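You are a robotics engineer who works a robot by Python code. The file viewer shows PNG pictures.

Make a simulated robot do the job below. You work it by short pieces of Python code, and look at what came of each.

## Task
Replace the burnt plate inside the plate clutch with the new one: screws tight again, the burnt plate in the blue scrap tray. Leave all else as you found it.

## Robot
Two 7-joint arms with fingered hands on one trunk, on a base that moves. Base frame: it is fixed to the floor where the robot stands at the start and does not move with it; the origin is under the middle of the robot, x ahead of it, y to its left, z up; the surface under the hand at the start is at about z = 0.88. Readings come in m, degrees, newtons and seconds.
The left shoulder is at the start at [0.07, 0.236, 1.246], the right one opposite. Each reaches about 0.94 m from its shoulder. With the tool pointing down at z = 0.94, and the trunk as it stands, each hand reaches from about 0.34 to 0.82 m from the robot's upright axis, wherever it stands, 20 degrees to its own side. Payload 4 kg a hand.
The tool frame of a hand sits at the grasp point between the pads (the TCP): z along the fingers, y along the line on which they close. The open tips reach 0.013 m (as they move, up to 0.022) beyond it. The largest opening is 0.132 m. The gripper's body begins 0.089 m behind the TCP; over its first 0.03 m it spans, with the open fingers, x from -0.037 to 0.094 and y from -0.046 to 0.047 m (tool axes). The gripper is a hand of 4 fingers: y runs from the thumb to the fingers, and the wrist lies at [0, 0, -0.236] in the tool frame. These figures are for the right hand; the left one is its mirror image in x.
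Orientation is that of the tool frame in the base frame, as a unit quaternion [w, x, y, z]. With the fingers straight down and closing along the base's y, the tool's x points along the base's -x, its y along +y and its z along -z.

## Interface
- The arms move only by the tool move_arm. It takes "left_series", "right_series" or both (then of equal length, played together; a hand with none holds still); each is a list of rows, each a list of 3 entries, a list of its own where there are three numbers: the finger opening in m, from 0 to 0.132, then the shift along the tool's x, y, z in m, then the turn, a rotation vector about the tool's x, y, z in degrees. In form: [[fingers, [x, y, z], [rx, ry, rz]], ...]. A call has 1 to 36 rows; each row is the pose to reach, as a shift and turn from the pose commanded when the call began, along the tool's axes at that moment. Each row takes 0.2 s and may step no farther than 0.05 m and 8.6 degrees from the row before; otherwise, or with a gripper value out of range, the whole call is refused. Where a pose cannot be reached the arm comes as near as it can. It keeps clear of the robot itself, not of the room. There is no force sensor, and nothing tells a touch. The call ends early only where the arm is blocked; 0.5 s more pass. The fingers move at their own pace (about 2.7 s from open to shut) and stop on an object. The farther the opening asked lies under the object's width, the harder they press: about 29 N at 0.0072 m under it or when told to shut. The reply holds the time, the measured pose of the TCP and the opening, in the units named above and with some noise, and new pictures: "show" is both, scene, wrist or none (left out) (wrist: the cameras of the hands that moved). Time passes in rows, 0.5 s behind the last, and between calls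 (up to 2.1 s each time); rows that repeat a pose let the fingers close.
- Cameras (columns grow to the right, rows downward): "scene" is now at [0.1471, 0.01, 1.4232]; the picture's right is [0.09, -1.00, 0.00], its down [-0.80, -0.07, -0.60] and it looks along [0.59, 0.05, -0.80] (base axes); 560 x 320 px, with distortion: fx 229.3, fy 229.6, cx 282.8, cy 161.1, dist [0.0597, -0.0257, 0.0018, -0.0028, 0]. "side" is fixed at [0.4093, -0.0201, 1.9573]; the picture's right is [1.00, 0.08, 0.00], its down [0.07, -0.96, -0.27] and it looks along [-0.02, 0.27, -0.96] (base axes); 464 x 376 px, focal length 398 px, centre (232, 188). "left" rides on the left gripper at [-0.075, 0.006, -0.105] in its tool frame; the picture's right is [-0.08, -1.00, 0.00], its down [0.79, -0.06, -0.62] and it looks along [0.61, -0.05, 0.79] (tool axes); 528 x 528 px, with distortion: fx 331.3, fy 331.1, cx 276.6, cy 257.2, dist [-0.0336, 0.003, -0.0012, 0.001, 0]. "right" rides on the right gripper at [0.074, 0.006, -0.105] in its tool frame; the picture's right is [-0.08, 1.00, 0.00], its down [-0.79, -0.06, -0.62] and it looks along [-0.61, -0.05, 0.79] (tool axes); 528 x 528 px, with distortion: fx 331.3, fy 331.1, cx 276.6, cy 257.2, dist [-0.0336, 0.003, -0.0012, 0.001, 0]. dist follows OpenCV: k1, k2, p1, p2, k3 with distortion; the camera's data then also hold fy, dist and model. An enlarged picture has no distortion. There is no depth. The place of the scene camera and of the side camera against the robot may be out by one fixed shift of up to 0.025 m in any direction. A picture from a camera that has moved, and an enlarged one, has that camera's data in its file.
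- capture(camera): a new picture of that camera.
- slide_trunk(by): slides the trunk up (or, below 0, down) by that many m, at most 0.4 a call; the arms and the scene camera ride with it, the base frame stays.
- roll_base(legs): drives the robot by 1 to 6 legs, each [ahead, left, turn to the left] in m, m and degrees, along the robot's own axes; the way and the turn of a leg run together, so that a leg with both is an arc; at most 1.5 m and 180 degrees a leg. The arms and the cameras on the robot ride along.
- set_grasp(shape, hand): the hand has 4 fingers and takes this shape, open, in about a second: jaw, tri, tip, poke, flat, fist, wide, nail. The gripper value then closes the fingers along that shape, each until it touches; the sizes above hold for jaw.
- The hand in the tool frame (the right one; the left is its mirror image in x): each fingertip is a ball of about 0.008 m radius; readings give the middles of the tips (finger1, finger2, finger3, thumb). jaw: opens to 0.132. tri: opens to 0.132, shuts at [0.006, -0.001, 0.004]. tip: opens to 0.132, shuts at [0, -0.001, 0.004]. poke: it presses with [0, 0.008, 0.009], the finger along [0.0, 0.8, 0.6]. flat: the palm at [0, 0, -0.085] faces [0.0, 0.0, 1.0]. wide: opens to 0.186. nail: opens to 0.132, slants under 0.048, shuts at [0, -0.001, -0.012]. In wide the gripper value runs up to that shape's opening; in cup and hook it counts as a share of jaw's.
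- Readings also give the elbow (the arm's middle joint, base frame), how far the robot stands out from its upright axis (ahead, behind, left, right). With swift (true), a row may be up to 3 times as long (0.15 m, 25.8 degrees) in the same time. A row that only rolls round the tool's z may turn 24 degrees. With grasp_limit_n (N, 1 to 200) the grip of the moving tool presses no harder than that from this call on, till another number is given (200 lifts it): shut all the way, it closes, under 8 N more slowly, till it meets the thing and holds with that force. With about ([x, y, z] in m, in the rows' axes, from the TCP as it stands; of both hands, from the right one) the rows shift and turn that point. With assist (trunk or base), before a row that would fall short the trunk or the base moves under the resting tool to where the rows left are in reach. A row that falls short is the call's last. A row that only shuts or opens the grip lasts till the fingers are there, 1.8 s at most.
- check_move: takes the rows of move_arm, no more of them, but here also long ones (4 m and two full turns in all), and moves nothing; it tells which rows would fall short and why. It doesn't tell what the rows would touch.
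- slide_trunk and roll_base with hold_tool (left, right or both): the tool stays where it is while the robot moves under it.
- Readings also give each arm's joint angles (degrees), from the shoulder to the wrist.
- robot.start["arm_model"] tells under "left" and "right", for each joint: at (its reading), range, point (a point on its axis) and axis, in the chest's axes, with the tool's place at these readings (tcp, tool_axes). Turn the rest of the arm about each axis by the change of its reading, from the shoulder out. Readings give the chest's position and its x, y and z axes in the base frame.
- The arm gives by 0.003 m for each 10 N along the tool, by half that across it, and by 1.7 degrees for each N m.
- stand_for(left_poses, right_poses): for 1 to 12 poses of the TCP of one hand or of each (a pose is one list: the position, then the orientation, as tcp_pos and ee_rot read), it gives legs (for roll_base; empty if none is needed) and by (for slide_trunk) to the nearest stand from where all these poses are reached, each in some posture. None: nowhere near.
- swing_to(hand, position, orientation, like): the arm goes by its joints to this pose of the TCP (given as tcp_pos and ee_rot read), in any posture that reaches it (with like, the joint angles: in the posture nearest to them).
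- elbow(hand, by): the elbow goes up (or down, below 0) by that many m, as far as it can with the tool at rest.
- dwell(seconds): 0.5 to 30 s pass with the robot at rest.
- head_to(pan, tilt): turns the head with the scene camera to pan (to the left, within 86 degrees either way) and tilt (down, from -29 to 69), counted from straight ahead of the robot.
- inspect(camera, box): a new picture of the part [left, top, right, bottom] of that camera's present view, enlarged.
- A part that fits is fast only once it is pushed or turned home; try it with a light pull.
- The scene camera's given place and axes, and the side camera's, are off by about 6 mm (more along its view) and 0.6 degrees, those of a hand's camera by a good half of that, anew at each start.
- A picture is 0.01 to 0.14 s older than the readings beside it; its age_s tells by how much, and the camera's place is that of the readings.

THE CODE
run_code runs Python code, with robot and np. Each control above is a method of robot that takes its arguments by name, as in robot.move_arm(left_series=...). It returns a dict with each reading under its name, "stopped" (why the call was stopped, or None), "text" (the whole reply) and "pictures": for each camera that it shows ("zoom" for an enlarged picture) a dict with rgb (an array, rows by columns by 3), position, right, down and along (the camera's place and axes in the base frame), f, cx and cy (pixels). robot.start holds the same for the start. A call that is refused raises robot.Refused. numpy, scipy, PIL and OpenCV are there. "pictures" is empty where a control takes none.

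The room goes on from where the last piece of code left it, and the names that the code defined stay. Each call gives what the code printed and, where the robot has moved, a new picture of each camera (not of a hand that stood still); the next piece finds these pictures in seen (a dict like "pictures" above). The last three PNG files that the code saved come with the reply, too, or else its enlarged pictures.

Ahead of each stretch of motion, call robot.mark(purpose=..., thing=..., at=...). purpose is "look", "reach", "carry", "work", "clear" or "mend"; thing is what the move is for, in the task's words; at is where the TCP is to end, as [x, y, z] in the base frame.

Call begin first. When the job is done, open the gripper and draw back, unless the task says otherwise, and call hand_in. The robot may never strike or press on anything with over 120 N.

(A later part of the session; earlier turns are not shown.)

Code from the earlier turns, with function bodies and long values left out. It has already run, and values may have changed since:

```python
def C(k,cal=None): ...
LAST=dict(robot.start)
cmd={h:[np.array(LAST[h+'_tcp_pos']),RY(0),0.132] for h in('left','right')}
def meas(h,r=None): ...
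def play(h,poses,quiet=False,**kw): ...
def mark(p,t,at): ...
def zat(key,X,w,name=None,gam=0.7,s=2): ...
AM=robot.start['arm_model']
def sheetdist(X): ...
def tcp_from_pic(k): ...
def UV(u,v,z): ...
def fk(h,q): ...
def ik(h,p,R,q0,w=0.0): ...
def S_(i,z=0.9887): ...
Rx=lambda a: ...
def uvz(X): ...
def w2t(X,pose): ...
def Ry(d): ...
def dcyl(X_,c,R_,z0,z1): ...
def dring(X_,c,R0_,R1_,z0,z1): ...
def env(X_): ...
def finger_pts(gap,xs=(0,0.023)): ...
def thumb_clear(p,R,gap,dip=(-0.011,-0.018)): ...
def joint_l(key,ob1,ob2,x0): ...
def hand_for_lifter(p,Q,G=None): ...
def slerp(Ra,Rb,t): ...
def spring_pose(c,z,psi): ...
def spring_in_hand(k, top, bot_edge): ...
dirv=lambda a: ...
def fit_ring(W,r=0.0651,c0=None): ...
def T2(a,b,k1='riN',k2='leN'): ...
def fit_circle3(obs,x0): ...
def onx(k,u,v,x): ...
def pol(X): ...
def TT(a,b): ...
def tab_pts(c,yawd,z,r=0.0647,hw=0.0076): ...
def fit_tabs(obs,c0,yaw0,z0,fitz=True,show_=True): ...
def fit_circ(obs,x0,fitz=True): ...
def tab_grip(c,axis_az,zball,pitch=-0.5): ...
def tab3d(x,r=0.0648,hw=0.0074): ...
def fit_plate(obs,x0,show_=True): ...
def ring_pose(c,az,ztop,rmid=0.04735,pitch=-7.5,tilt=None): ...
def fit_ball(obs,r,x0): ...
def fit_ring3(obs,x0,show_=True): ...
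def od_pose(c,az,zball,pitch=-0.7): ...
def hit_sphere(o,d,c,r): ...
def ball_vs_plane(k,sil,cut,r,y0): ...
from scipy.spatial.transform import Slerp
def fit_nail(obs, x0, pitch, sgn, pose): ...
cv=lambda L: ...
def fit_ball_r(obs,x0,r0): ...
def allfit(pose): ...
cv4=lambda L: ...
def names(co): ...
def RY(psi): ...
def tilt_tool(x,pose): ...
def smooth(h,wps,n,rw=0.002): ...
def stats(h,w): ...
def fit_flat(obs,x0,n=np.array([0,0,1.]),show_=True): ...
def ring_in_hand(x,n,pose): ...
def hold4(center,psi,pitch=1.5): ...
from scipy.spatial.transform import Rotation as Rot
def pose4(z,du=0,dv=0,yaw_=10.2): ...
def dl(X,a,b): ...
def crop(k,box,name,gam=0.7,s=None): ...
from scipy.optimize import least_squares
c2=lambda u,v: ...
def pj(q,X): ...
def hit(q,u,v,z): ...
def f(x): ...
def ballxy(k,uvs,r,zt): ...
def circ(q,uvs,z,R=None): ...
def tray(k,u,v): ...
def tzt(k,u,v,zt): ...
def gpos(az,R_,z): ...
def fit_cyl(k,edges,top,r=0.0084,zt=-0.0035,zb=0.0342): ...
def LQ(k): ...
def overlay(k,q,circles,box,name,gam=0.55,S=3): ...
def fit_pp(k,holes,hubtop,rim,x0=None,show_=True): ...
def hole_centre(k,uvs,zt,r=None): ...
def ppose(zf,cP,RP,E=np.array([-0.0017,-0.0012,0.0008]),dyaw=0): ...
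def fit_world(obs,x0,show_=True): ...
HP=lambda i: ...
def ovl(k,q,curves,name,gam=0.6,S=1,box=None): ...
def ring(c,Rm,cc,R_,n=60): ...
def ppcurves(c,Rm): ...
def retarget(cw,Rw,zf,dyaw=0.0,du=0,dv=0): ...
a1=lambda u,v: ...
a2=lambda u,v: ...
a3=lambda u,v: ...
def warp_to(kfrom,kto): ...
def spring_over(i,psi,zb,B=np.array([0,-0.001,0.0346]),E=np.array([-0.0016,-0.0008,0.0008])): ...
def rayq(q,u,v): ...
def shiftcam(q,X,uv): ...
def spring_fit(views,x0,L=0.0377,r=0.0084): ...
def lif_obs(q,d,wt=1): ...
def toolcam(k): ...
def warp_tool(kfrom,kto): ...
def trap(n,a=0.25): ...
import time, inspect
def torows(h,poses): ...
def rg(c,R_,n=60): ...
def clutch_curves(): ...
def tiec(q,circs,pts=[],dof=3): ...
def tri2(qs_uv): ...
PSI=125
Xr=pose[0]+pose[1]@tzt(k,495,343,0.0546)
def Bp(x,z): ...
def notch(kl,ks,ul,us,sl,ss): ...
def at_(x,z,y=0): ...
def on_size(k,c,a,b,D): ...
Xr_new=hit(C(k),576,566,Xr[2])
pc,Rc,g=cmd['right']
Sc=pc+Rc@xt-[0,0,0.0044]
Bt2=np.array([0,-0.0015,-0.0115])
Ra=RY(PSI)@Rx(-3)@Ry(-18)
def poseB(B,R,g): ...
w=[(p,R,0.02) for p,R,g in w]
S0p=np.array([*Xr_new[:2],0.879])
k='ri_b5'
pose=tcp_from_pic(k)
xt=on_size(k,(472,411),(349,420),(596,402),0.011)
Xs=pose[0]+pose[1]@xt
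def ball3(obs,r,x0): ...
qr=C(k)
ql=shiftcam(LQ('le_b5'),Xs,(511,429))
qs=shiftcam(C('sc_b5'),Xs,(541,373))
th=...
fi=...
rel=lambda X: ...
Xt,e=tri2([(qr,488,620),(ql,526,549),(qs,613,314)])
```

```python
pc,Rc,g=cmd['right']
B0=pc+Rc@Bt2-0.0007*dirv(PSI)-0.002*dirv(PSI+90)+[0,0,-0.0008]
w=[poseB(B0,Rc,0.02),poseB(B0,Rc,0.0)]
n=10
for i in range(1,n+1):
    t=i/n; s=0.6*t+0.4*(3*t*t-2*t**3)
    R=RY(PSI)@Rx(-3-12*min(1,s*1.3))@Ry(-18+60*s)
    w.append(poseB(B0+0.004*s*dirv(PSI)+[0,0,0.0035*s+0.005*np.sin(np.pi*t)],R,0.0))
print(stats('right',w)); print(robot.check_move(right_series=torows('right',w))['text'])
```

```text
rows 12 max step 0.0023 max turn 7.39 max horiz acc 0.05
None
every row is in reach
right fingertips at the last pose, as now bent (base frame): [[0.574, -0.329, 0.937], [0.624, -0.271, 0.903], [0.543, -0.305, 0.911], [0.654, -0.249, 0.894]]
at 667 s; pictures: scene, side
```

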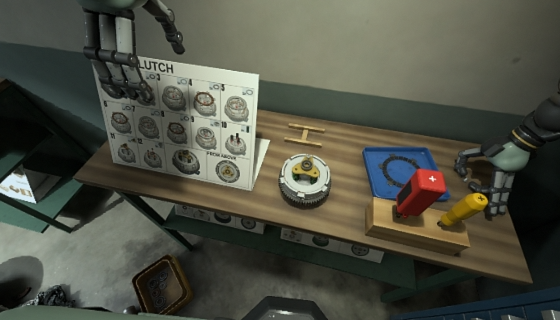

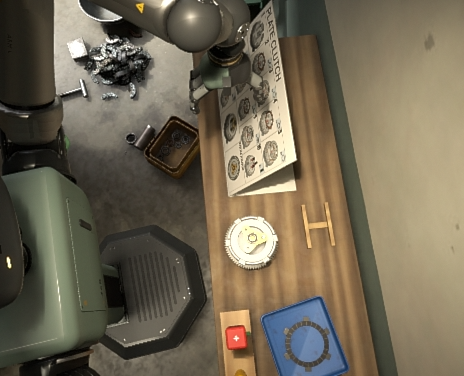

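```python
def segd(a,b,c,d,n=25):
    A=a+np.linspace(0,1,n)[:,None]*(b-a);B=c+np.linspace(0,1,n)[:,None]*(d-c)
    return np.min(np.linalg.norm(A[:,None]-B[None],axis=2))
DRV=[(np.array([0.418,-0.0915,0.95]),np.array([0.418,-0.0915,1.105])),(np.array([0.437,-0.176,0.95]),np.array([0.437,-0.176,1.075]))]
def armpath(h,w,q=None,show_=True,every=3):
    q=np.array(LAST[h+'_joint angles']) if q is None else np.array(q); out=[]
    for i,(p,R,g) in enumerate(w):
        q,e=ik(h,p,R,q,0.02); _,_,J=fk(h,q)
        segs=[(J[3],J[4]),(J[4],J[5]),(J[5],p-0.09*R[:,2])]
        dd=[min(segd(a,b,*D) for a,b in segs) for D in DRV]
        if show_ and (i%every==0 or i==len(w)-1): print(i,q.round(0),'e',round(e,1),'elbow',J[3].round(2),'wrist',J[5].round(2),'drv',np.round(dd,3))
    return q
armpath('right',w)
```

```text
0 [ 101.   55. -124.   68.  -73.   33.  -94.] e 0.0 elbow [ 0.43 -0.39  1.27] wrist [ 0.69 -0.31  1.11] drv [0.307 0.246]
3 [ 104.   54. -124.   75.  -75.   22.  -87.] e 0.0 elbow [ 0.44 -0.39  1.28] wrist [ 0.68 -0.28  1.12] drv [0.295 0.236]
6 [ 106.   47. -127.   85.  -80.    5.  -73.] e 0.0 elbow [ 0.45 -0.35  1.3 ] wrist [ 0.65 -0.2   1.12] drv [0.247 0.212]
9 [ 105.   35. -135.   90.  -84.   -7.  -60.] e 0.0 elbow [ 0.47 -0.29  1.3 ] wrist [ 0.61 -0.13  1.08] drv [0.185 0.179]
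11 [ 105.   28. -142.   92.  -84.  -10.  -51.] e 0.0 elbow [ 0.48 -0.25  1.31] wrist [ 0.59 -0.11  1.06] drv [0.154 0.164]
at 667 s; pictures: none, as the robot has not moved
```

```python
mark('work','screw',w[-1][0])
r=play('right',w,grasp_limit_n=3)
zat('ri_b6',meas('right')[0],120,'a.png',0.55)
zat('sc_b6',S0p+[0,0,0.012],30,'c.png',0.7)
```

```text
right t 671.0 pos [ 0.6408 -0.2676  0.8902] yaw 125.2 err mm [-1.3495  0.6172  0.3694] rot err [-0.08 -0.04  0.24] gap 0.001 stopped None
   tips [[0.0225, 0.0961, -0.0069], [0.0004, 0.0058, -0.0115], [-0.022, 0.0895, -0.0032], [0.0001, -0.0129, -0.0132]] j [106.4, 28.5, -142.3, 94.0, -83.9, -10.2, -49.8] chest [0.0038, 0.0022, 1.2455]
at 671 s; pictures: scene, right, side, a.png, c.png
```

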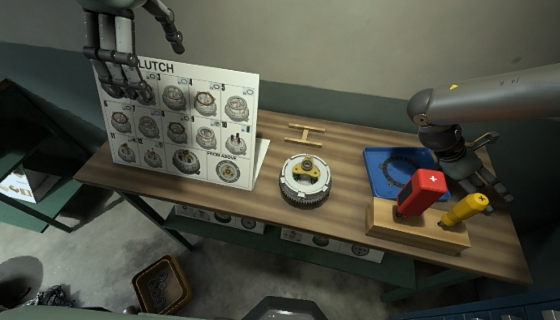

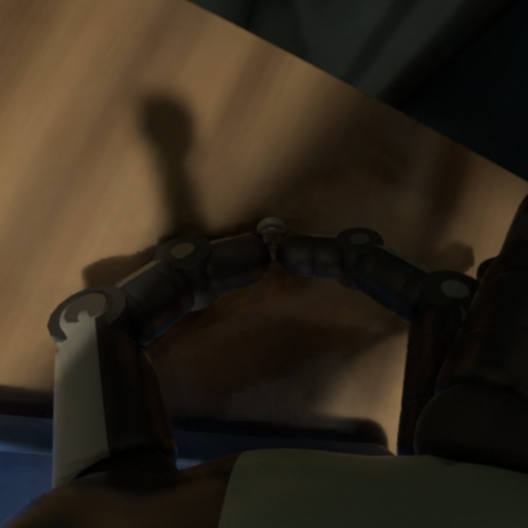

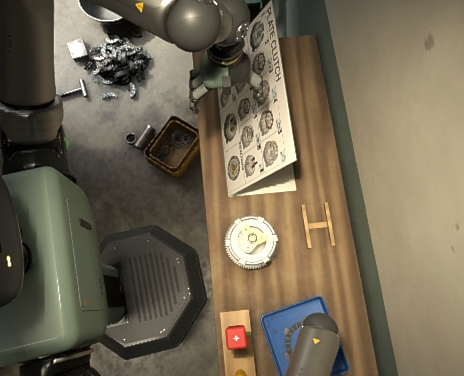

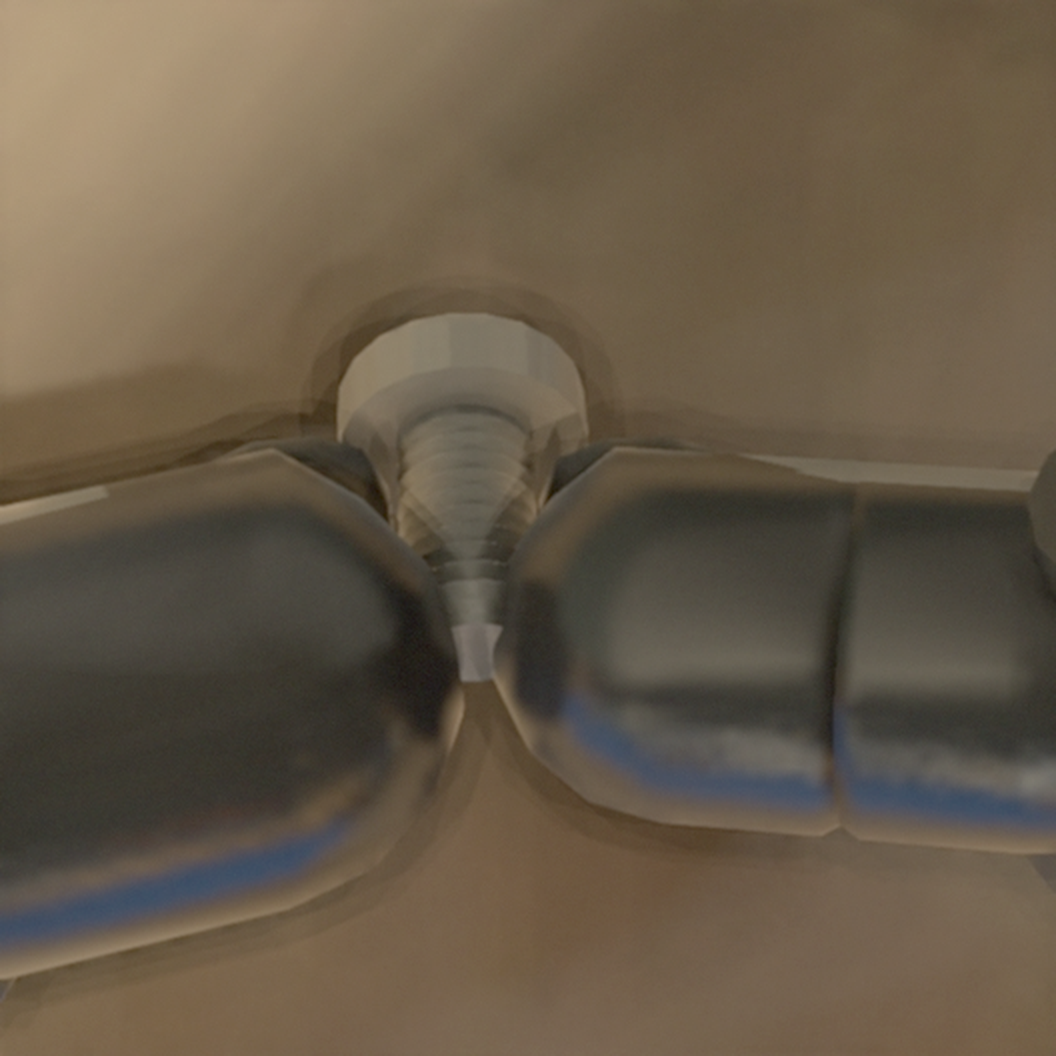

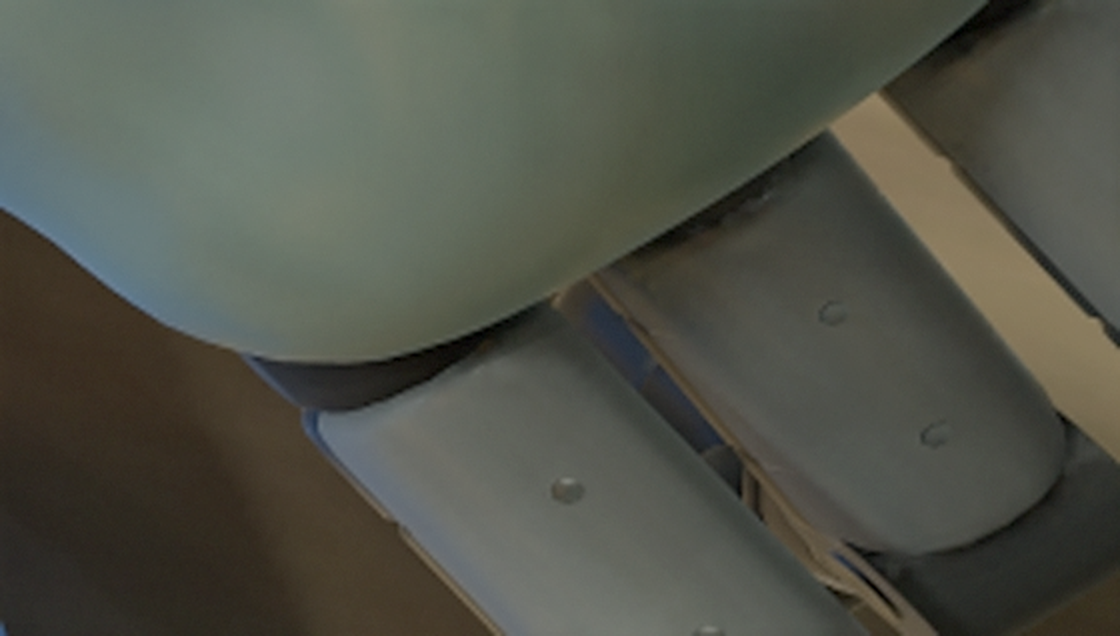

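```python
pc,Rc,g=cmd['right']
B1=pc+Rc@Bt2+[0,0,-0.0015]
w=[poseB(B1,Rc,0.0),poseB(B1,Rc,0.024)]
sv=list(cmd['right']); cmd['right']=list(w[-1])
w+=smooth('right',[poseB(B1+[0,0,0.018],RY(PSI)@Rx(-10)@Ry(30),0.024),poseB(B1-0.008*dirv(PSI)+[0,0,0.030],RY(PSI)@Rx(0),0.024)],10)
cmd['right']=sv
print(stats('right',w))
mark('clear','screw',w[-1][0])
r=play('right',w,grasp_limit_n=5)
zat('ri_b7',S0p,200,'a.png',0.55)
zat('le_b7',S0p+[0,0,0.012],50,'b.png',0.7); zat('sc_b7',S0p+[0,0,0.012],50,'c.png',0.7)
```

```text
rows 12 max step 0.0067 max turn 8.02 max horiz acc 0.01
None
right t 674.9 pos [ 0.6417 -0.2675  0.9163] yaw 125.0 err mm [-2.3945 -0.2724  1.6026] rot err [ 0.3  -0.16 -0.03] gap 0.0241 stopped None
   tips [[0.0224, 0.1018, -0.0103], [0.0004, 0.0205, -0.0102], [-0.0223, 0.103, -0.0118], [-0.0006, -0.0216, -0.0118]] j [114.6, 59.4, -130.0, 90.3, -71.0, 12.0, -78.2] chest [0.0041, -0.001, 1.2479]
at 675 s; pictures: scene, right, side, a.png, b.png, c.png
```

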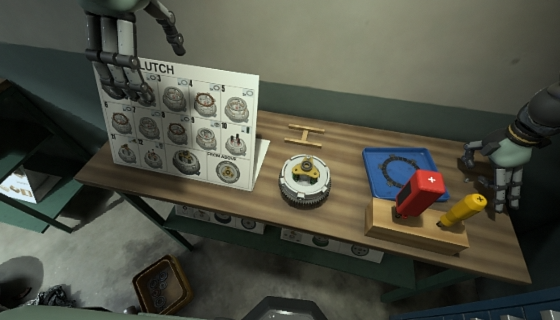

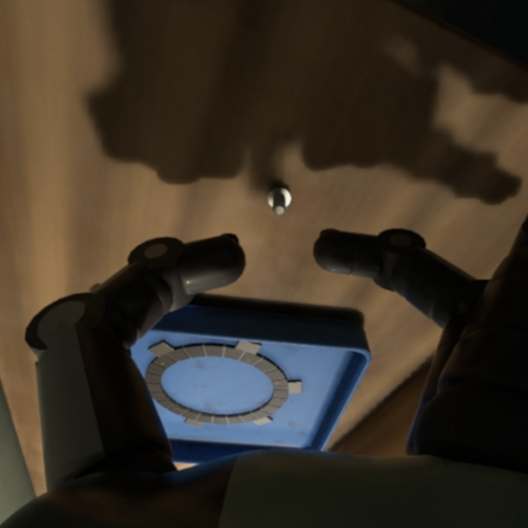

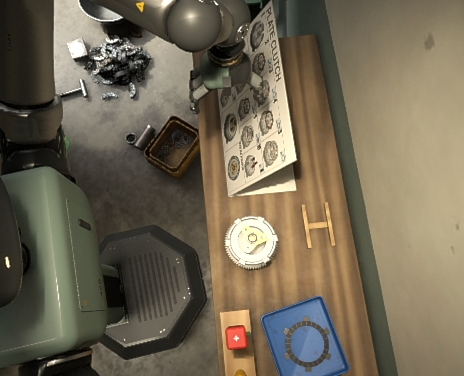

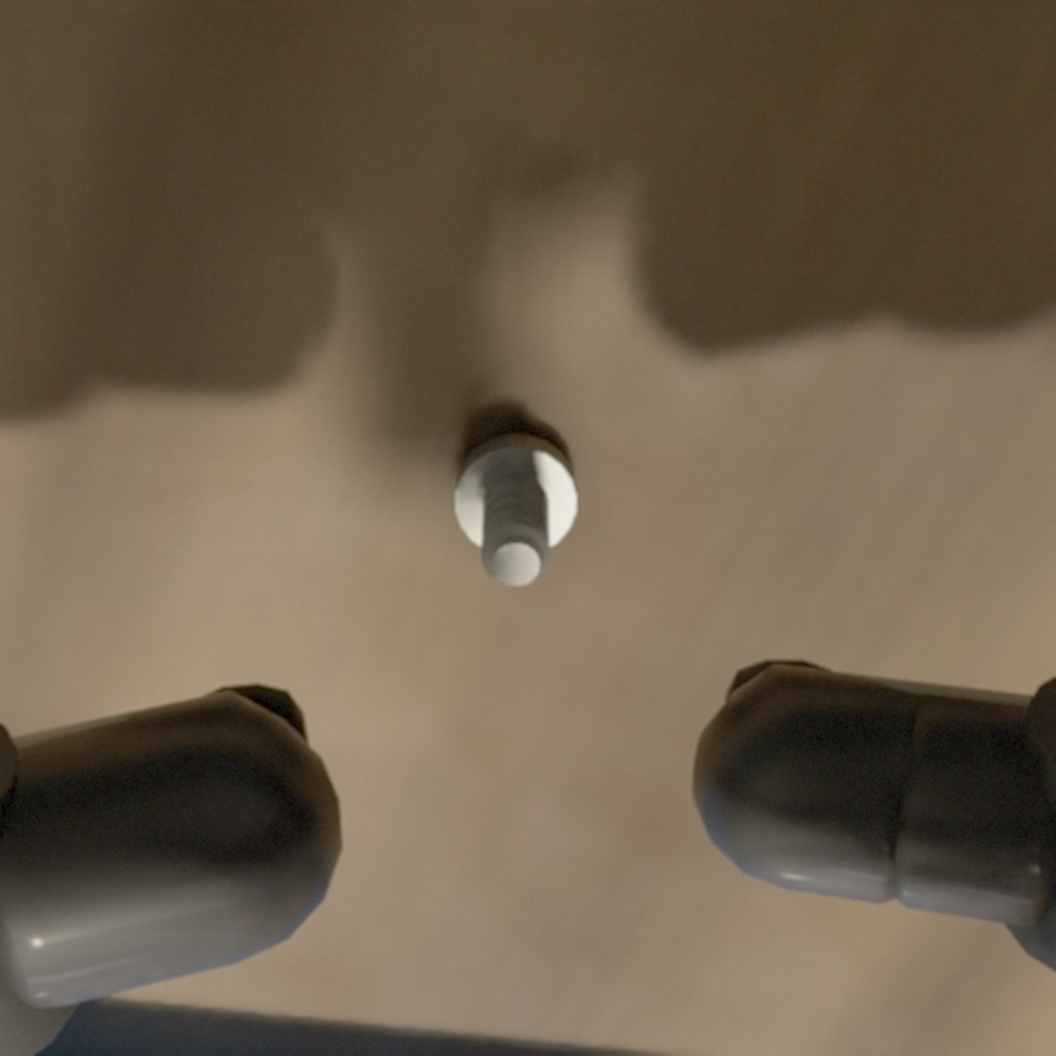

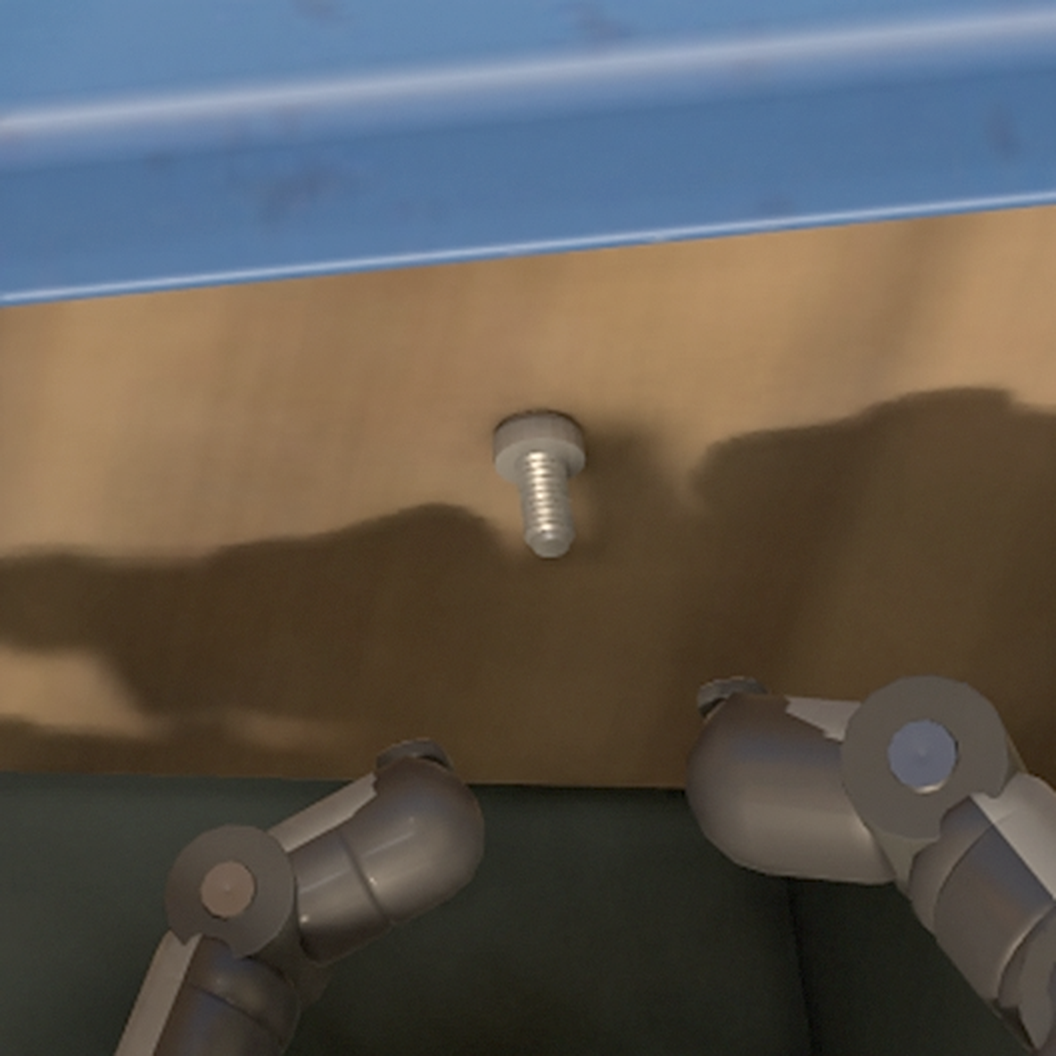

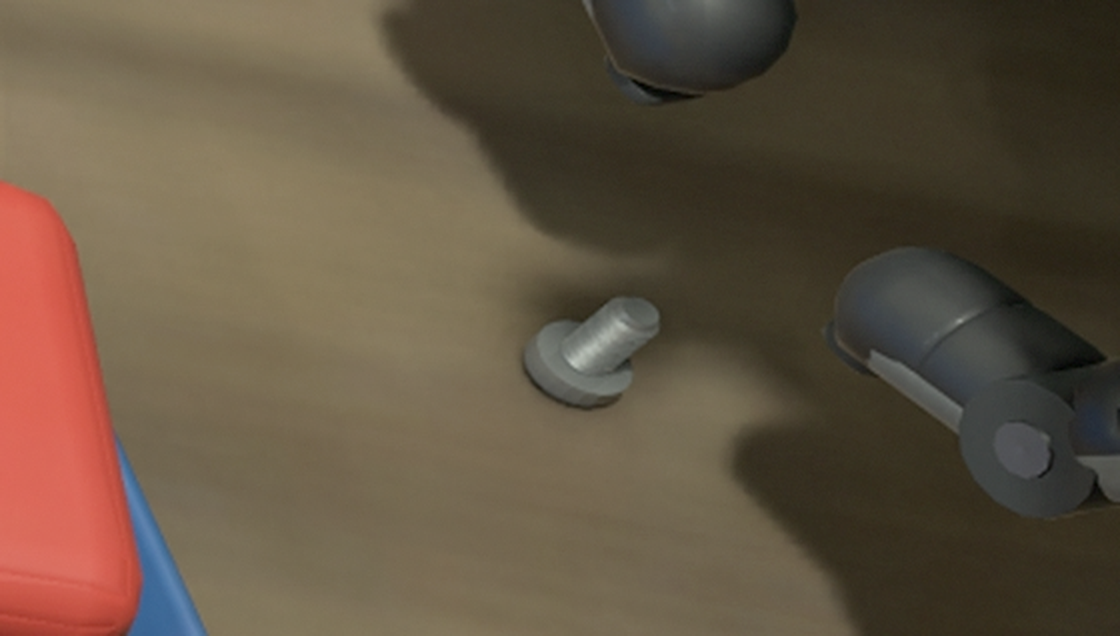

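```python
def Rhand(az,pitch,roll=0,h='right'):
    z=np.array([*(np.cos(np.radians(pitch))*dirv(az)[:2]),-np.sin(np.radians(pitch))]); up=np.array([0,0,1.]); x=up-z*(up@z); x/=np.linalg.norm(x)
    if h=='left': x=-x
    return np.stack([x,np.cross(z,x),z],1)@Rot.from_euler('z',roll,degrees=True).as_matrix()
rng_=np.random.default_rng(0)
def iks(h,p,R,n=12):
    rg_=np.array(AM[h]['range']); out=[]
    for i in range(n):
        q0=np.array(LAST[h+'_joint angles']) if i==0 else rg_[:,0]+(rg_[:,1]-rg_[:,0])*rng_.uniform(0.1,0.9,7)
        q,e=ik(h,p,R,q0)
        if e<0.5: out.append((min(np.min(q-rg_[:,0]),np.min(rg_[:,1]-q)),q))
    return sorted(out,key=lambda t:-t[0])
for az in (20,35,50):
    R=Rhand(az,13); p=S_(2,0.99); s=iks('right',p,R)
    print('post2 az',az,[(round(m),q.round(0).tolist(),fk('right',q)[2][3].round(2).tolist()) for m,q in s[:2]])
    from scipy.spatial.transform import Rotation
    qq=Rot.from_matrix(R).as_quat(); print(robot.stand_for(right_poses=[[*map(float,p),float(qq[3]),*map(float,qq[:3])]])['text'][:300])
```

```text
post2 az 20 [(6, [-40.0, -17.0, -43.0, 136.0, 30.0, -14.0, 46.0], [-0.08, -0.15, 0.99]), (4, [-42.0, -19.0, -42.0, 136.0, 28.0, -14.0, 45.0], [-0.09, -0.14, 0.99])]
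legs: []
by: 0.1
post2 az 35 [(4, [58.0, 29.0, -93.0, 140.0, -79.0, -111.0, -110.0], [0.44, -0.26, 1.07]), (4, [59.0, 29.0, -94.0, 140.0, -77.0, -110.0, -110.0], [0.44, -0.25, 1.08])]
legs: []
by: 0.0
post2 az 50 [(3, [93.0, 16.0, -130.0, 141.0, -80.0, -106.0, -72.0], [0.49, -0.17, 1.24]), (2, [20.0, 48.0, -80.0, 142.0, 46.0, -38.0, 104.0], [0.3, -0.4, 1.01])]
legs: []
by: 0.0
at 675 s; pictures: scene, side
```

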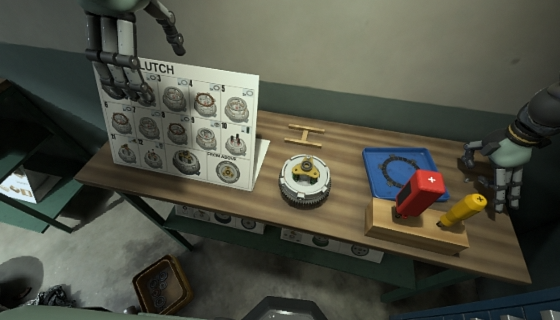

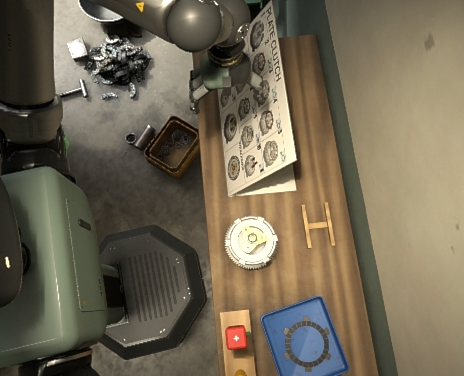

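```python
def hand_frames(H,az,el,rollL=90,tilt=18):
    d=np.array([*(np.cos(np.radians(el))*dirv(az)[:2]),np.sin(np.radians(el))])
    Rr=Rhand(az,tilt-el)
    pr=H-Rr@np.array([0.0036,-0.003,0.0027])
    zl=-d; up=np.array([0,0,1.]); u=up-zl*(up@zl); u/=np.linalg.norm(u)
    yl=u if rollL>0 else -u
    Rl=np.stack([np.cross(yl,zl),yl,zl],1)
    pl=H-Rl@np.array([0,-0.001,0.0043])
    return (pr,Rr),(pl,Rl)
res=[]
for Huv in [(0.11,-0.25),(0.12,-0.19),(0.10,-0.13)]:
  for z in (0.99,):
    for az in (80,100,120,140):
      for el in (10,):
        H=UV(*Huv,z)
        (pr,Rr),(pl,Rl)=hand_frames(H,az,el)
        sr=iks('right',pr,Rr,6); sl=iks('left',pl,Rl,6)
        f=lambda h,s:[(round(m),q.round(0).astype(int).tolist(),fk(h,q)[2][3].round(2).tolist()) for m,q in s[:1]]
        print(Huv,az,'R',f('right',sr),'L',f('left',sl))
```

```text
(0.11, -0.25) 80 R [(16, [46, 82, -79, 103, 9, 41, 156], [0.3, -0.51, 1.2])] L [(17, [76, -6, -101, 40, -16, 68, 58], [0.33, 0.28, 1.16])]
(0.11, -0.25) 100 R [(32, [39, 65, -46, 81, -52, 60, 118], [0.35, -0.46, 1.13])] L [(32, [61, 9, -75, 70, -31, 28, 48], [0.28, 0.36, 1.09])]
(0.11, -0.25) 120 R [(15, [80, 57, -115, 67, 10, 89, 157], [0.42, -0.41, 1.2])] L [(39, [59, 16, -84, 90, -9, 0, 60], [0.25, 0.4, 1.08])]
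(0.11, -0.25) 140 R [(1, [86, 37, -131, 44, -15, 114, 125], [0.47, -0.3, 1.2])] L [(36, [48, 13, -81, 100, 5, -27, 50], [0.23, 0.37, 1.02])]
(0.12, -0.19) 80 R [(19, [41, 76, -70, 106, 3, 33, 153], [0.32, -0.49, 1.17])] L [(22, [76, -1, -97, 40, -30, 71, 45], [0.32, 0.31, 1.16])]
(0.12, -0.19) 100 R [(41, [41, 62, -50, 85, -43, 54, 127], [0.36, -0.44, 1.12])] L [(40, [69, 17, -90, 74, -15, 36, 60], [0.27, 0.41, 1.13])]
(0.12, -0.19) 120 R [(14, [79, 43, -102, 53, -70, 87, 90], [0.46, -0.33, 1.19])] L [(46, [55, 23, -76, 93, -15, 4, 56], [0.22, 0.43, 1.06])]
(0.12, -0.19) 140 R [(7, [81, 35, -120, 45, -2, 108, 144], [0.47, -0.28, 1.19])] L [(40, [37, 18, -65, 104, -7, -23, 43], [0.17, 0.39, 0.99])]
(0.1, -0.13) 80 R [(5, [7, 20, 17, 106, -79, 4, 121], [0.25, -0.3, 0.93])] L [(35, [77, 12, -98, 56, -26, 68, 48], [0.3, 0.39, 1.17])]
(0.1, -0.13) 100 R [(27, [28, 51, -28, 91, -57, 39, 123], [0.35, -0.41, 1.06])] L [(43, [57, 23, -66, 80, -41, 32, 43], [0.23, 0.44, 1.08])]
(0.1, -0.13) 120 R [(15, [65, 46, -74, 66, -69, 67, 101], [0.44, -0.35, 1.14])] L [(45, [37, 25, -49, 99, -37, 2, 44], [0.16, 0.43, 1.0])]
(0.1, -0.13) 140 R [(13, [87, 29, -124, 50, -39, 102, 110], [0.48, -0.25, 1.21])] L [(33, [16, 14, -36, 111, -29, -24, 31], [0.09, 0.34, 0.93])]
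at 675 s; pictures: none, as the robot has not moved
```

```python
def body_spheres(h,q,g=0.03):
    p,R,J=fk(h,q); out=[]
    m=AM[h]
    for a,b,r_ in ((J[2],J[3],0.065),(J[3],J[4],0.055),(J[4],J[5],0.05)):
        for t in np.linspace(0,1,6): out.append((a+(b-a)*t,r_))
    s=1 if h=='right' else -1
    L=[((0.023,0.1,-0.01),0.012),((-0.023,0.1,-0.01),0.012),((0,0.065,-0.05),0.033),((0,-0.065-g*0.15,-0.04),0.014),((0,0,-0.115),0.05),((0,0,-0.17),0.042),((s*0.078,0.006,-0.112),0.025)]
    return out+[(p+R@np.array(a),r_) for a,r_ in L]
def envd(X):
    u,v,z=uvz(X)/1000; d={}
    d['sheet']=sheetdist(X)
    for n,(a,b),r_ in (('red',DRV[0],0.03),('yel',DRV[1],0.02)):
        d[n]=np.linalg.norm(X-np.array([a[0],a[1],np.clip(X[2],a[2],b[2])]))-r_
    box=lambda lo,hi:np.linalg.norm(np.maximum(0,np.maximum(np.array(lo)-[u,v,z],np.array([u,v,z])-hi)))
    d['table']=box([-0.11,-0.518,0.8],[0.29,0.62,0.879]); d['tray']=box([0.005,-0.368,0.8],[0.203,-0.151,0.903]); d['block']=box([-0.1,-0.357,0.8],[-0.025,-0.168,0.95])
    d['wall']=0.297-u
    d['clutch']=min(np.hypot(max(0,np.hypot(u,v)-0.072),max(0,z-0.954)),np.hypot(max(0,np.hypot(u,v)-0.037),max(0,z-0.99)))
    return d
def simpath(h,w,q=None,verbose=False):
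    q=np.array(LAST[h+'_joint angles']) if q is None else np.array(q); best={}; emax=0; rg_=np.array(AM[h]['range']); dq=0
    for i,(p,R,g) in enumerate(w):
        q1,e=ik(h,p,R,q,0.02); dq=max(dq,np.abs(q1-q).max()); q=q1; emax=max(emax,e)
        for X,r_ in body_spheres(h,q,g):
            for n,v in envd(X).items():
                if v-r_<best.get(n,(9,))[0]: best[n]=(round(v-r_,3),i)
        if verbose: print(i,q.round(0),round(e,1),fk(h,q)[2][3].round(2))
    return dict(q=q.round(0),e=round(emax,1),dq=round(dq),marg=round(min(np.min(q-rg_[:,0]),np.min(rg_[:,1]-q))),elbow=fk(h,q)[2][3].round(2),cl={k:v for k,v in best.items() if v[0]<0.06})
t0=time.time()
for Huv,z,az,el in [((0.11,-0.25),1.0,110,15),((0.11,-0.27),1.03,110,30),((0.10,-0.29),1.03,120,30),((0.10,-0.25),1.05,105,35),((0.10,-0.31),1.03,110,40)]:
    H=UV(*Huv,z); (pr,Rr),(pl,Rl)=hand_frames(H,az,el)
    wr=smooth('right',[(0.5*(pr+cmd['right'][0])+[0,0,0.05],Slerp([0,1],Rot.from_matrix([cmd['right'][1],Rr]))(0.4).as_matrix(),0),(pr,Rr,0)],16)
    print(Huv,z,az,el,'\n R',simpath('right',wr))
    for rl in (90,-90):
        _,(pl,Rl)=hand_frames(H,az,el,rl)
        wl=smooth('left',[(np.array([0.40,0.15,1.2]),Slerp([0,1],Rot.from_matrix([cmd['left'][1],Rl]))(0.35).as_matrix(),0.03),(pl,Rl,0.03)],16)
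        print(' L',rl,simpath('left',wl))
print(time.time()-t0)
```

```text
(0.11, -0.25) 1.0 110 15 
 R {'q': array([  72.,   61., -114.,   70.,   47.,   80., -172.]), 'e': np.float64(0.0), 'dq': 22, 'marg': 0, 'elbow': array([ 0.4 , -0.42,  1.18]), 'cl': {'table': (np.float64(0.034), 0), 'tray': (np.float64(0.02), 8)}}
 L 90 {'q': array([-66., 147.,  53., 120.,   5.,   0.,  94.]), 'e': np.float64(129.2), 'dq': 22, 'marg': 0, 'elbow': array([0.21, 0.49, 1.36]), 'cl': {'clutch': (np.float64(0.04), 15)}}
 L -90 {'q': array([-66., 147.,  53., 120.,   5.,   0., -86.]), 'e': np.float64(129.3), 'dq': 21, 'marg': 0, 'elbow': array([0.21, 0.49, 1.36]), 'cl': {'clutch': (np.float64(0.014), 15)}}
(0.11, -0.27) 1.03 110 30 
 R {'q': array([  40.,   52.,  -64.,   59.,   60.,   97., -148.]), 'e': np.float64(0.0), 'dq': 35, 'marg': 18, 'elbow': array([ 0.37, -0.4 ,  1.08]), 'cl': {'table': (np.float64(0.003), 13), 'tray': (np.float64(0.029), 8)}}
 L 90 {'q': array([-66., 147.,  59., 120.,  -1.,   0.,  96.]), 'e': np.float64(139.1), 'dq': 21, 'marg': 0, 'elbow': array([0.21, 0.49, 1.36]), 'cl': {}}
 L -90 {'q': array([-66., 147.,  59., 120.,  -1.,   0., -84.]), 'e': np.float64(138.8), 'dq': 20, 'marg': 0, 'elbow': array([0.21, 0.49, 1.36]), 'cl': {'clutch': (np.float64(0.03), 15)}}
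(0.1, -0.29) 1.03 120 30 
 R {'q': array([  40.,   49.,  -55.,   53.,   43.,  112., -155.]), 'e': np.float64(0.0), 'dq': 43, 'marg': 3, 'elbow': array([ 0.38, -0.38,  1.07]), 'cl': {'table': (np.float64(0.018), 13), 'tray': (np.float64(0.026), 8)}}
 L 90 {'q': array([-66., 147.,  60., 123.,  -2.,  -4., 101.]), 'e': np.float64(154.1), 'dq': 22, 'marg': 0, 'elbow': array([0.21, 0.49, 1.36]), 'cl': {}}
 L -90 {'q': array([-66., 147.,  60., 123.,  -2.,  -4., -79.]), 'e': np.float64(153.8), 'dq': 20, 'marg': 0, 'elbow': array([0.21, 0.49, 1.36]), 'cl': {'clutch': (np.float64(0.037), 15)}}
(0.1, -0.25) 1.05 105 35 
 R {'q': array([  44.,   54.,  -78.,   63.,   82.,   81., -135.]), 'e': np.float64(0.0), 'dq': 34, 'marg': 2, 'elbow': array([ 0.38, -0.4 ,  1.09]), 'cl': {'table': (np.float64(-0.013), 15), 'tray': (np.float64(0.041), 8)}}
 L 90 {'q': array([-66., 147.,  61., 119.,  -4.,   4.,  94.]), 'e': np.float64(119.3), 'dq': 21, 'marg': 0, 'elbow': array([0.21, 0.49, 1.36]), 'cl': {}}
 L -90 {'q': array([-66., 147.,  60., 119.,  -4.,   4., -86.]), 'e': np.float64(118.9), 'dq': 18, 'marg': 0, 'elbow': array([0.21, 0.49, 1.36]), 'cl': {'clutch': (np.float64(0.033), 15)}}
(0.1, -0.31) 1.03 110 40 
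 R {'q': array([  27.,   42.,  -33.,   54.,   53.,  112., -142.]), 'e': np.float64(0.1), 'dq': 58, 'marg': 3, 'elbow': array([ 0.35, -0.37,  1.02]), 'cl': {'table': (np.float64(-0.032), 12), 'tray': (np.float64(0.031), 8)}}
 L 90 {'q': array([-66., 147.,  62., 122.,  -5.,  -0.,  97.]), 'e': np.float64(170.3), 'dq': 23, 'marg': 0, 'elbow': array([0.21, 0.49, 1.36]), 'cl': {}}
 L -90 {'q': array([-66., 147.,  62., 122.,  -5.,  -0., -83.]), 'e': np.float64(169.7), 'dq': 21, 'marg': 0, 'elbow': array([0.21, 0.49, 1.36]), 'cl': {'clutch': (np.float64(0.039), 15)}}
5.398798704147339
at 675 s; pictures: none, as the robot has not moved
```

```python
k='ri_b7'; pose=tcp_from_pic(k)
xt=on_size(k,(516,502),(455,503),(578,500),0.011); print(xt*1000,uvz(pose[0]+pose[1]@xt))
X_=hit(C(k),516,502,0.8825); xt2=w2t(X_,pose); print(xt2*1000,uvz(X_))
# table end from the left picture
print(uvz(hit(LQ('le_b7'),0,772,0.879)),uvz(hit(LQ('le_b7'),680,789,0.879)),uvz(hit(LQ('le_b7'),540,464,0.8834)))
pc,Rc,g=cmd['right']
Sc=pc+Rc@(0.5*(xt+xt2))-[0,0,0.0044]; print(Sc,uvz(Sc))
for PS in (165,175):
    Ra=RY(PS)@Rx(-1)@Ry(-15)
    w=smooth('right',[poseB(Sc+[0,0,0.036],RY(PS-15)@Ry(-10),0.02),poseB(Sc+[0,0,0.0160],Ra,0.02)],11)
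    s1=simpath('right',w); print(PS,s1)
    Lay=UV(0.125,-0.452,0.879)
    w2=[poseB(Sc+(Lay-Sc)*s+[0,0,0.016+0.012*np.sin(np.pi*s)-0.004*s],RY(PS)@Rx(-1-2*s)@Ry(-15+65*s),0) for s in np.linspace(0.1,1,10)]
    print(simpath('right',w2,s1['q']))
    p,R,_=w2[-1]
    print([uvz(p+R@np.array(a)).round(0) for a in ((-0.023,0.09,-0.003),(-0.023,0.1,-0.01),(-0.023,0.075,-0.03),(-0.023,0.07,-0.06),(-0.037,0.047,-0.089),(-0.037,-0.047,-0.089))])
```

```text
[-0.1242 -0.0106 32.526 ] [ 128.4 -431.4  882.4]
[-0.0943 -0.0087 32.469 ] [ 128.4 -431.5  882.5]
[  72.1 -512.7  879. ] [ 159.4 -512.3  879. ] [ 128.5 -429.5  883.4]
[ 0.644  -0.2671  0.8778] [ 130.4 -432.1  877.8]
165 {'q': array([ 107.,   45., -140.,   69.,  -69.,   36., -127.]), 'e': np.float64(0.0), 'dq': 8, 'marg': 7, 'elbow': array([ 0.45, -0.35,  1.3 ]), 'cl': {'table': (np.float64(0.006), 9), 'tray': (np.float64(0.004), 10), 'wall': (np.float64(0.052), 10)}}
{'q': array([ 112.,   68., -147.,  120.,  -39.,  -59., -113.]), 'e': np.float64(0.0), 'dq': 10, 'marg': 0, 'elbow': array([ 0.37, -0.46,  1.28]), 'cl': {'yel': (np.float64(0.003), 9), 'table': (np.float64(0.006), 7), 'tray': (np.float64(0.003), 9), 'block': (np.float64(0.03), 9)}}
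[array([  78., -532.,  873.]), array([  69., -539.,  878.]), array([  66., -509.,  889.]), array([  48., -494.,  908.]), array([  30., -460.,  915.]), array([  69., -375.,  910.])]
175 {'q': array([ 108.,   43., -142.,   68.,  -69.,   36., -136.]), 'e': np.float64(0.0), 'dq': 10, 'marg': 5, 'elbow': array([ 0.46, -0.33,  1.31]), 'cl': {'table': (np.float64(0.008), 10), 'tray': (np.float64(0.003), 10), 'wall': (np.float64(0.045), 10)}}
{'q': array([ 111.,   82., -147.,  122.,  -16.,  -54., -150.]), 'e': np.float64(0.0), 'dq': 18, 'marg': 0, 'elbow': array([ 0.31, -0.51,  1.25]), 'cl': {'yel': (np.float64(0.027), 9), 'table': (np.float64(0.007), 9), 'tray': (np.float64(0.002), 9), 'block': (np.float64(0.039), 9), 'wall': (np.float64(0.055), 0)}}
[array([  93., -539.,  873.]), array([  85., -547.,  878.]), array([  77., -519.,  889.]), array([  56., -507.,  908.]), array([  32., -476.,  915.]), array([  57., -386.,  910.])]
at 675 s; pictures: none, as the robot has not moved
```

```python
Ra=RY(PSI)@Rx(-4)@Ry(-25)
Bg=Sc+[0,0,0.0155]+0.0003*dirv(PSI)
w=smooth('right',[poseB(Sc+[0,0,0.034],RY(PSI)@Rx(-3)@Ry(-15),0.02),poseB(Bg,Ra,0.02)],8)
w=[(p,R,0.02) for p,R,g in w]
print(stats('right',w),simpath('right',w))
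mark('mend','screw',w[-1][0])
r=play('right',w,grasp_limit_n=3)
S0p=np.array([*X_[:2],0.879])
zat('ri_b8',meas('right')[0],120,'a.png',0.55)
zat('le_b8',S0p+[0,0,0.012],30,'b.png',0.7); zat('sc_b8',S0p+[0,0,0.012],30,'c.png',0.7)
```

```text
rows 8 max step 0.0078 max turn 5.61 max horiz acc 0.01
None {'q': array([ 102.,   49., -134.,   60.,  -70.,   48.,  -97.]), 'e': np.float64(0.0), 'dq': 8, 'marg': 13, 'elbow': array([ 0.45, -0.37,  1.27]), 'cl': {'table': (np.float64(-0.002), 7), 'tray': (np.float64(0.033), 7)}}
right t 677.7 pos [ 0.6377 -0.2649  0.8843] yaw 125.1 err mm [-1.5587 -0.719   1.2926] rot err [0.33 0.01 0.08] gap 0.0209 stopped None
   tips [[0.023, 0.1024, -0.0134], [0.0003, 0.0175, -0.0109], [-0.0229, 0.1017, -0.0099], [-0.0006, -0.0199, -0.013]] j [101.8, 51.1, -132.1, 61.4, -71.3, 46.4, -97.8] chest [0.0045, -0.0008, 1.2479]
at 678 s; pictures: scene, right, side, a.png, b.png, c.png
```

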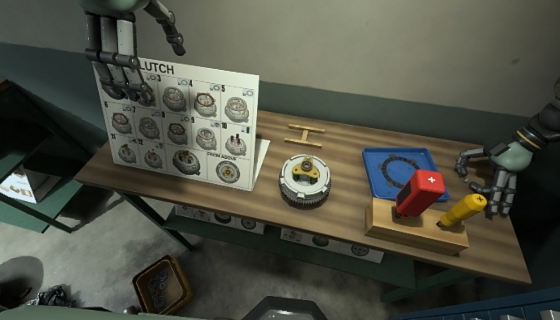

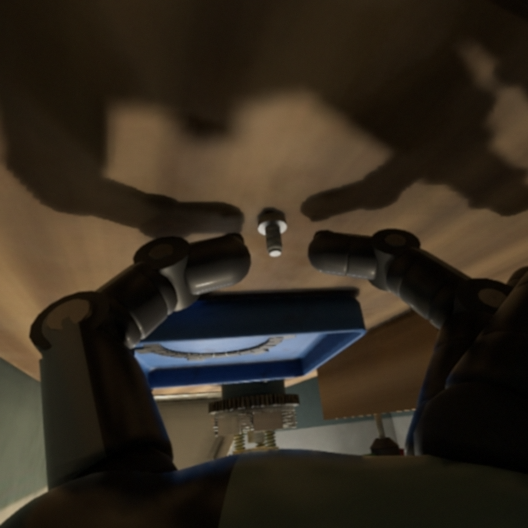

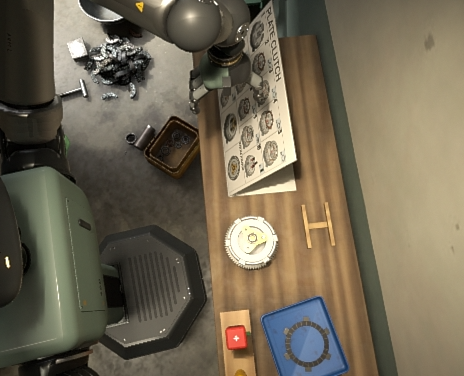

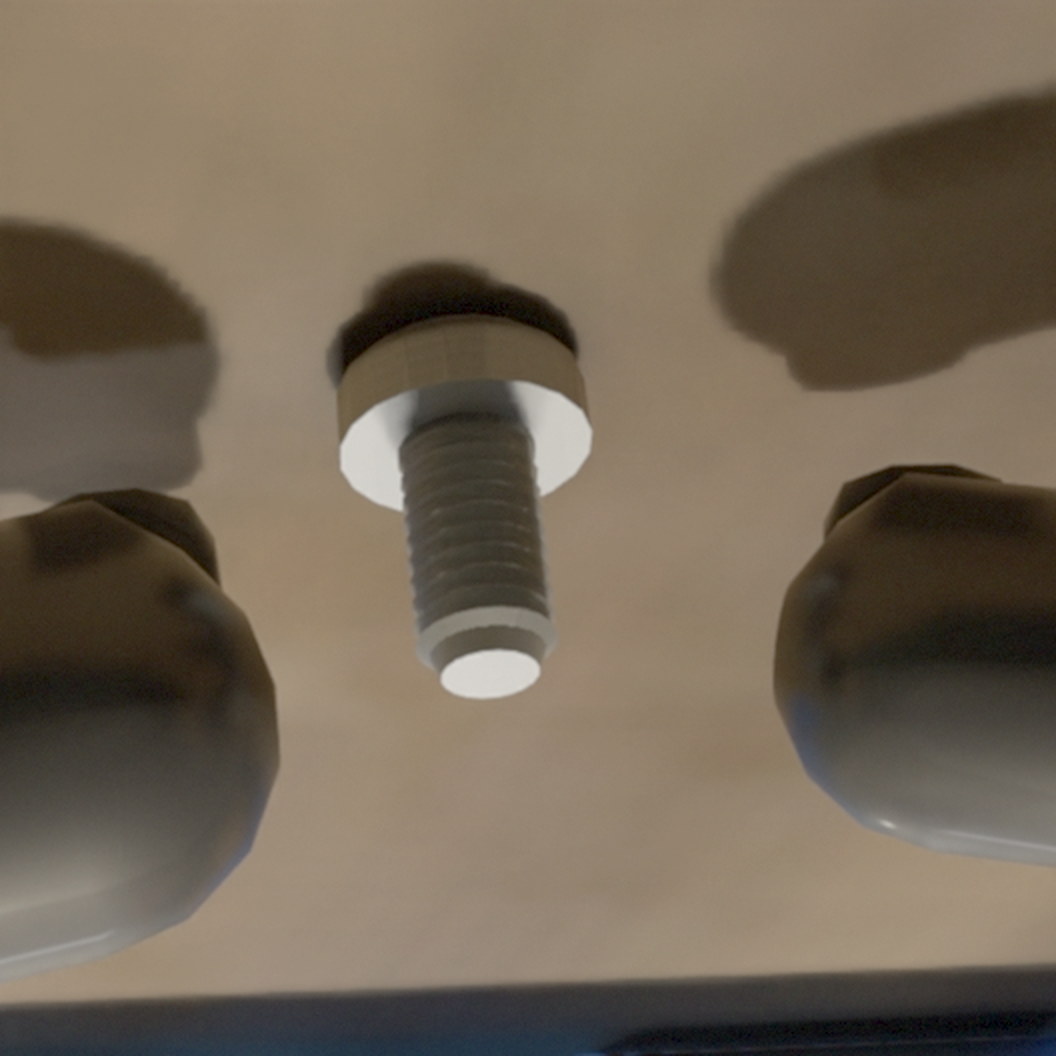

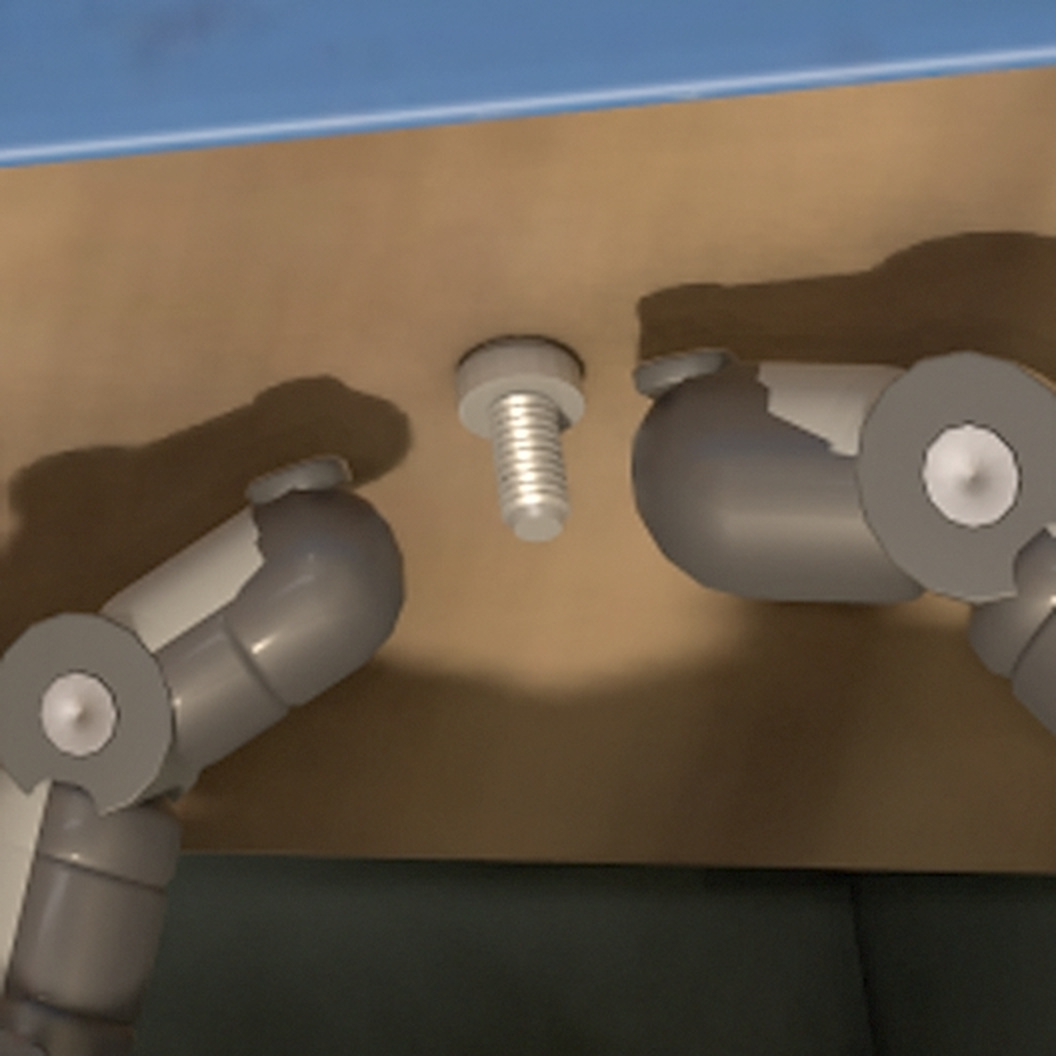

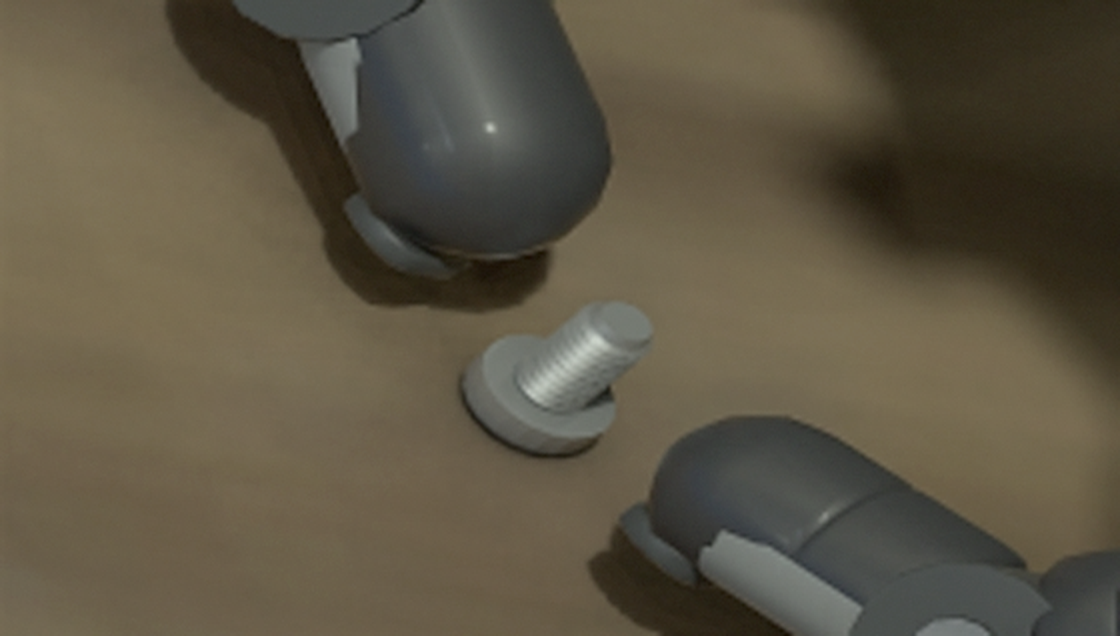

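```python
k='ri_b8'; pose=tcp_from_pic(k)
xt=on_size(k,(466,446),(340,455),(593,437),0.011); print('head underside in tool',(xt*1000).round(1))
Xs=pose[0]+pose[1]@xt; print(uvz(Xs))
qr=C(k); ql=shiftcam(LQ('le_b8'),Xs,(521,405)); qs=shiftcam(C('sc_b8'),Xs,(548,386))
th,e=ball3([(qr,[(279,765),(273,690),(250,850),(188,920),(240,610)]),(ql,[(632,470),(648,410),(655,540),(705,585)]),(qs,[(611,160),(595,205),(545,246),(480,256),(365,200)])],0.0093,pose[0]+pose[1]@[0,-0.02,-0.012]); print(e)
fi,e=ball3([(qr,[(773,670),(783,600),(805,775),(862,823)]),(ql,[(403,575),(390,530),(358,498),(385,635)]),(qs,[(650,495),(672,450),(715,424),(775,416)])],0.0082,pose[0]+pose[1]@[0,0.018,-0.01]); print(e)
print('thumb',rel(th),(w2t(th,pose)*1000).round(1),'finger',rel(fi),(w2t(fi,pose)*1000).round(1))
Xt,e=tri2([(qr,490,674),(ql,538,526),(qs,621,325)]); print('tip',rel(Xt),e)
```

```text
head underside in tool [ 5.1 -2.3 -0.7]
[ 128.4 -431.9  882.4]
[ 0.  -0.1  0.   0.1  0.1 -0.  -0.1 -0.1  0.1 -0.  -0.   0.2  0.   0.1]
[ 0.2  0.2  0.3 -0.   0.1  0.1 -0.3 -0.3 -0.1 -0.1 -0.1 -0.1]
thumb [  1.4 -18.4  15.5] [ -1.4 -19.9 -11.3] finger [ 1.9 20.1 16.8] [-1.3 18.6 -9.8]
tip [ 0.3  0.  15.4] [array([ 1.4, -0.5]), array([-2. , -2.7]), array([ 1.5, -3.1])]
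at 678 s; pictures: none, as the robot has not moved
```

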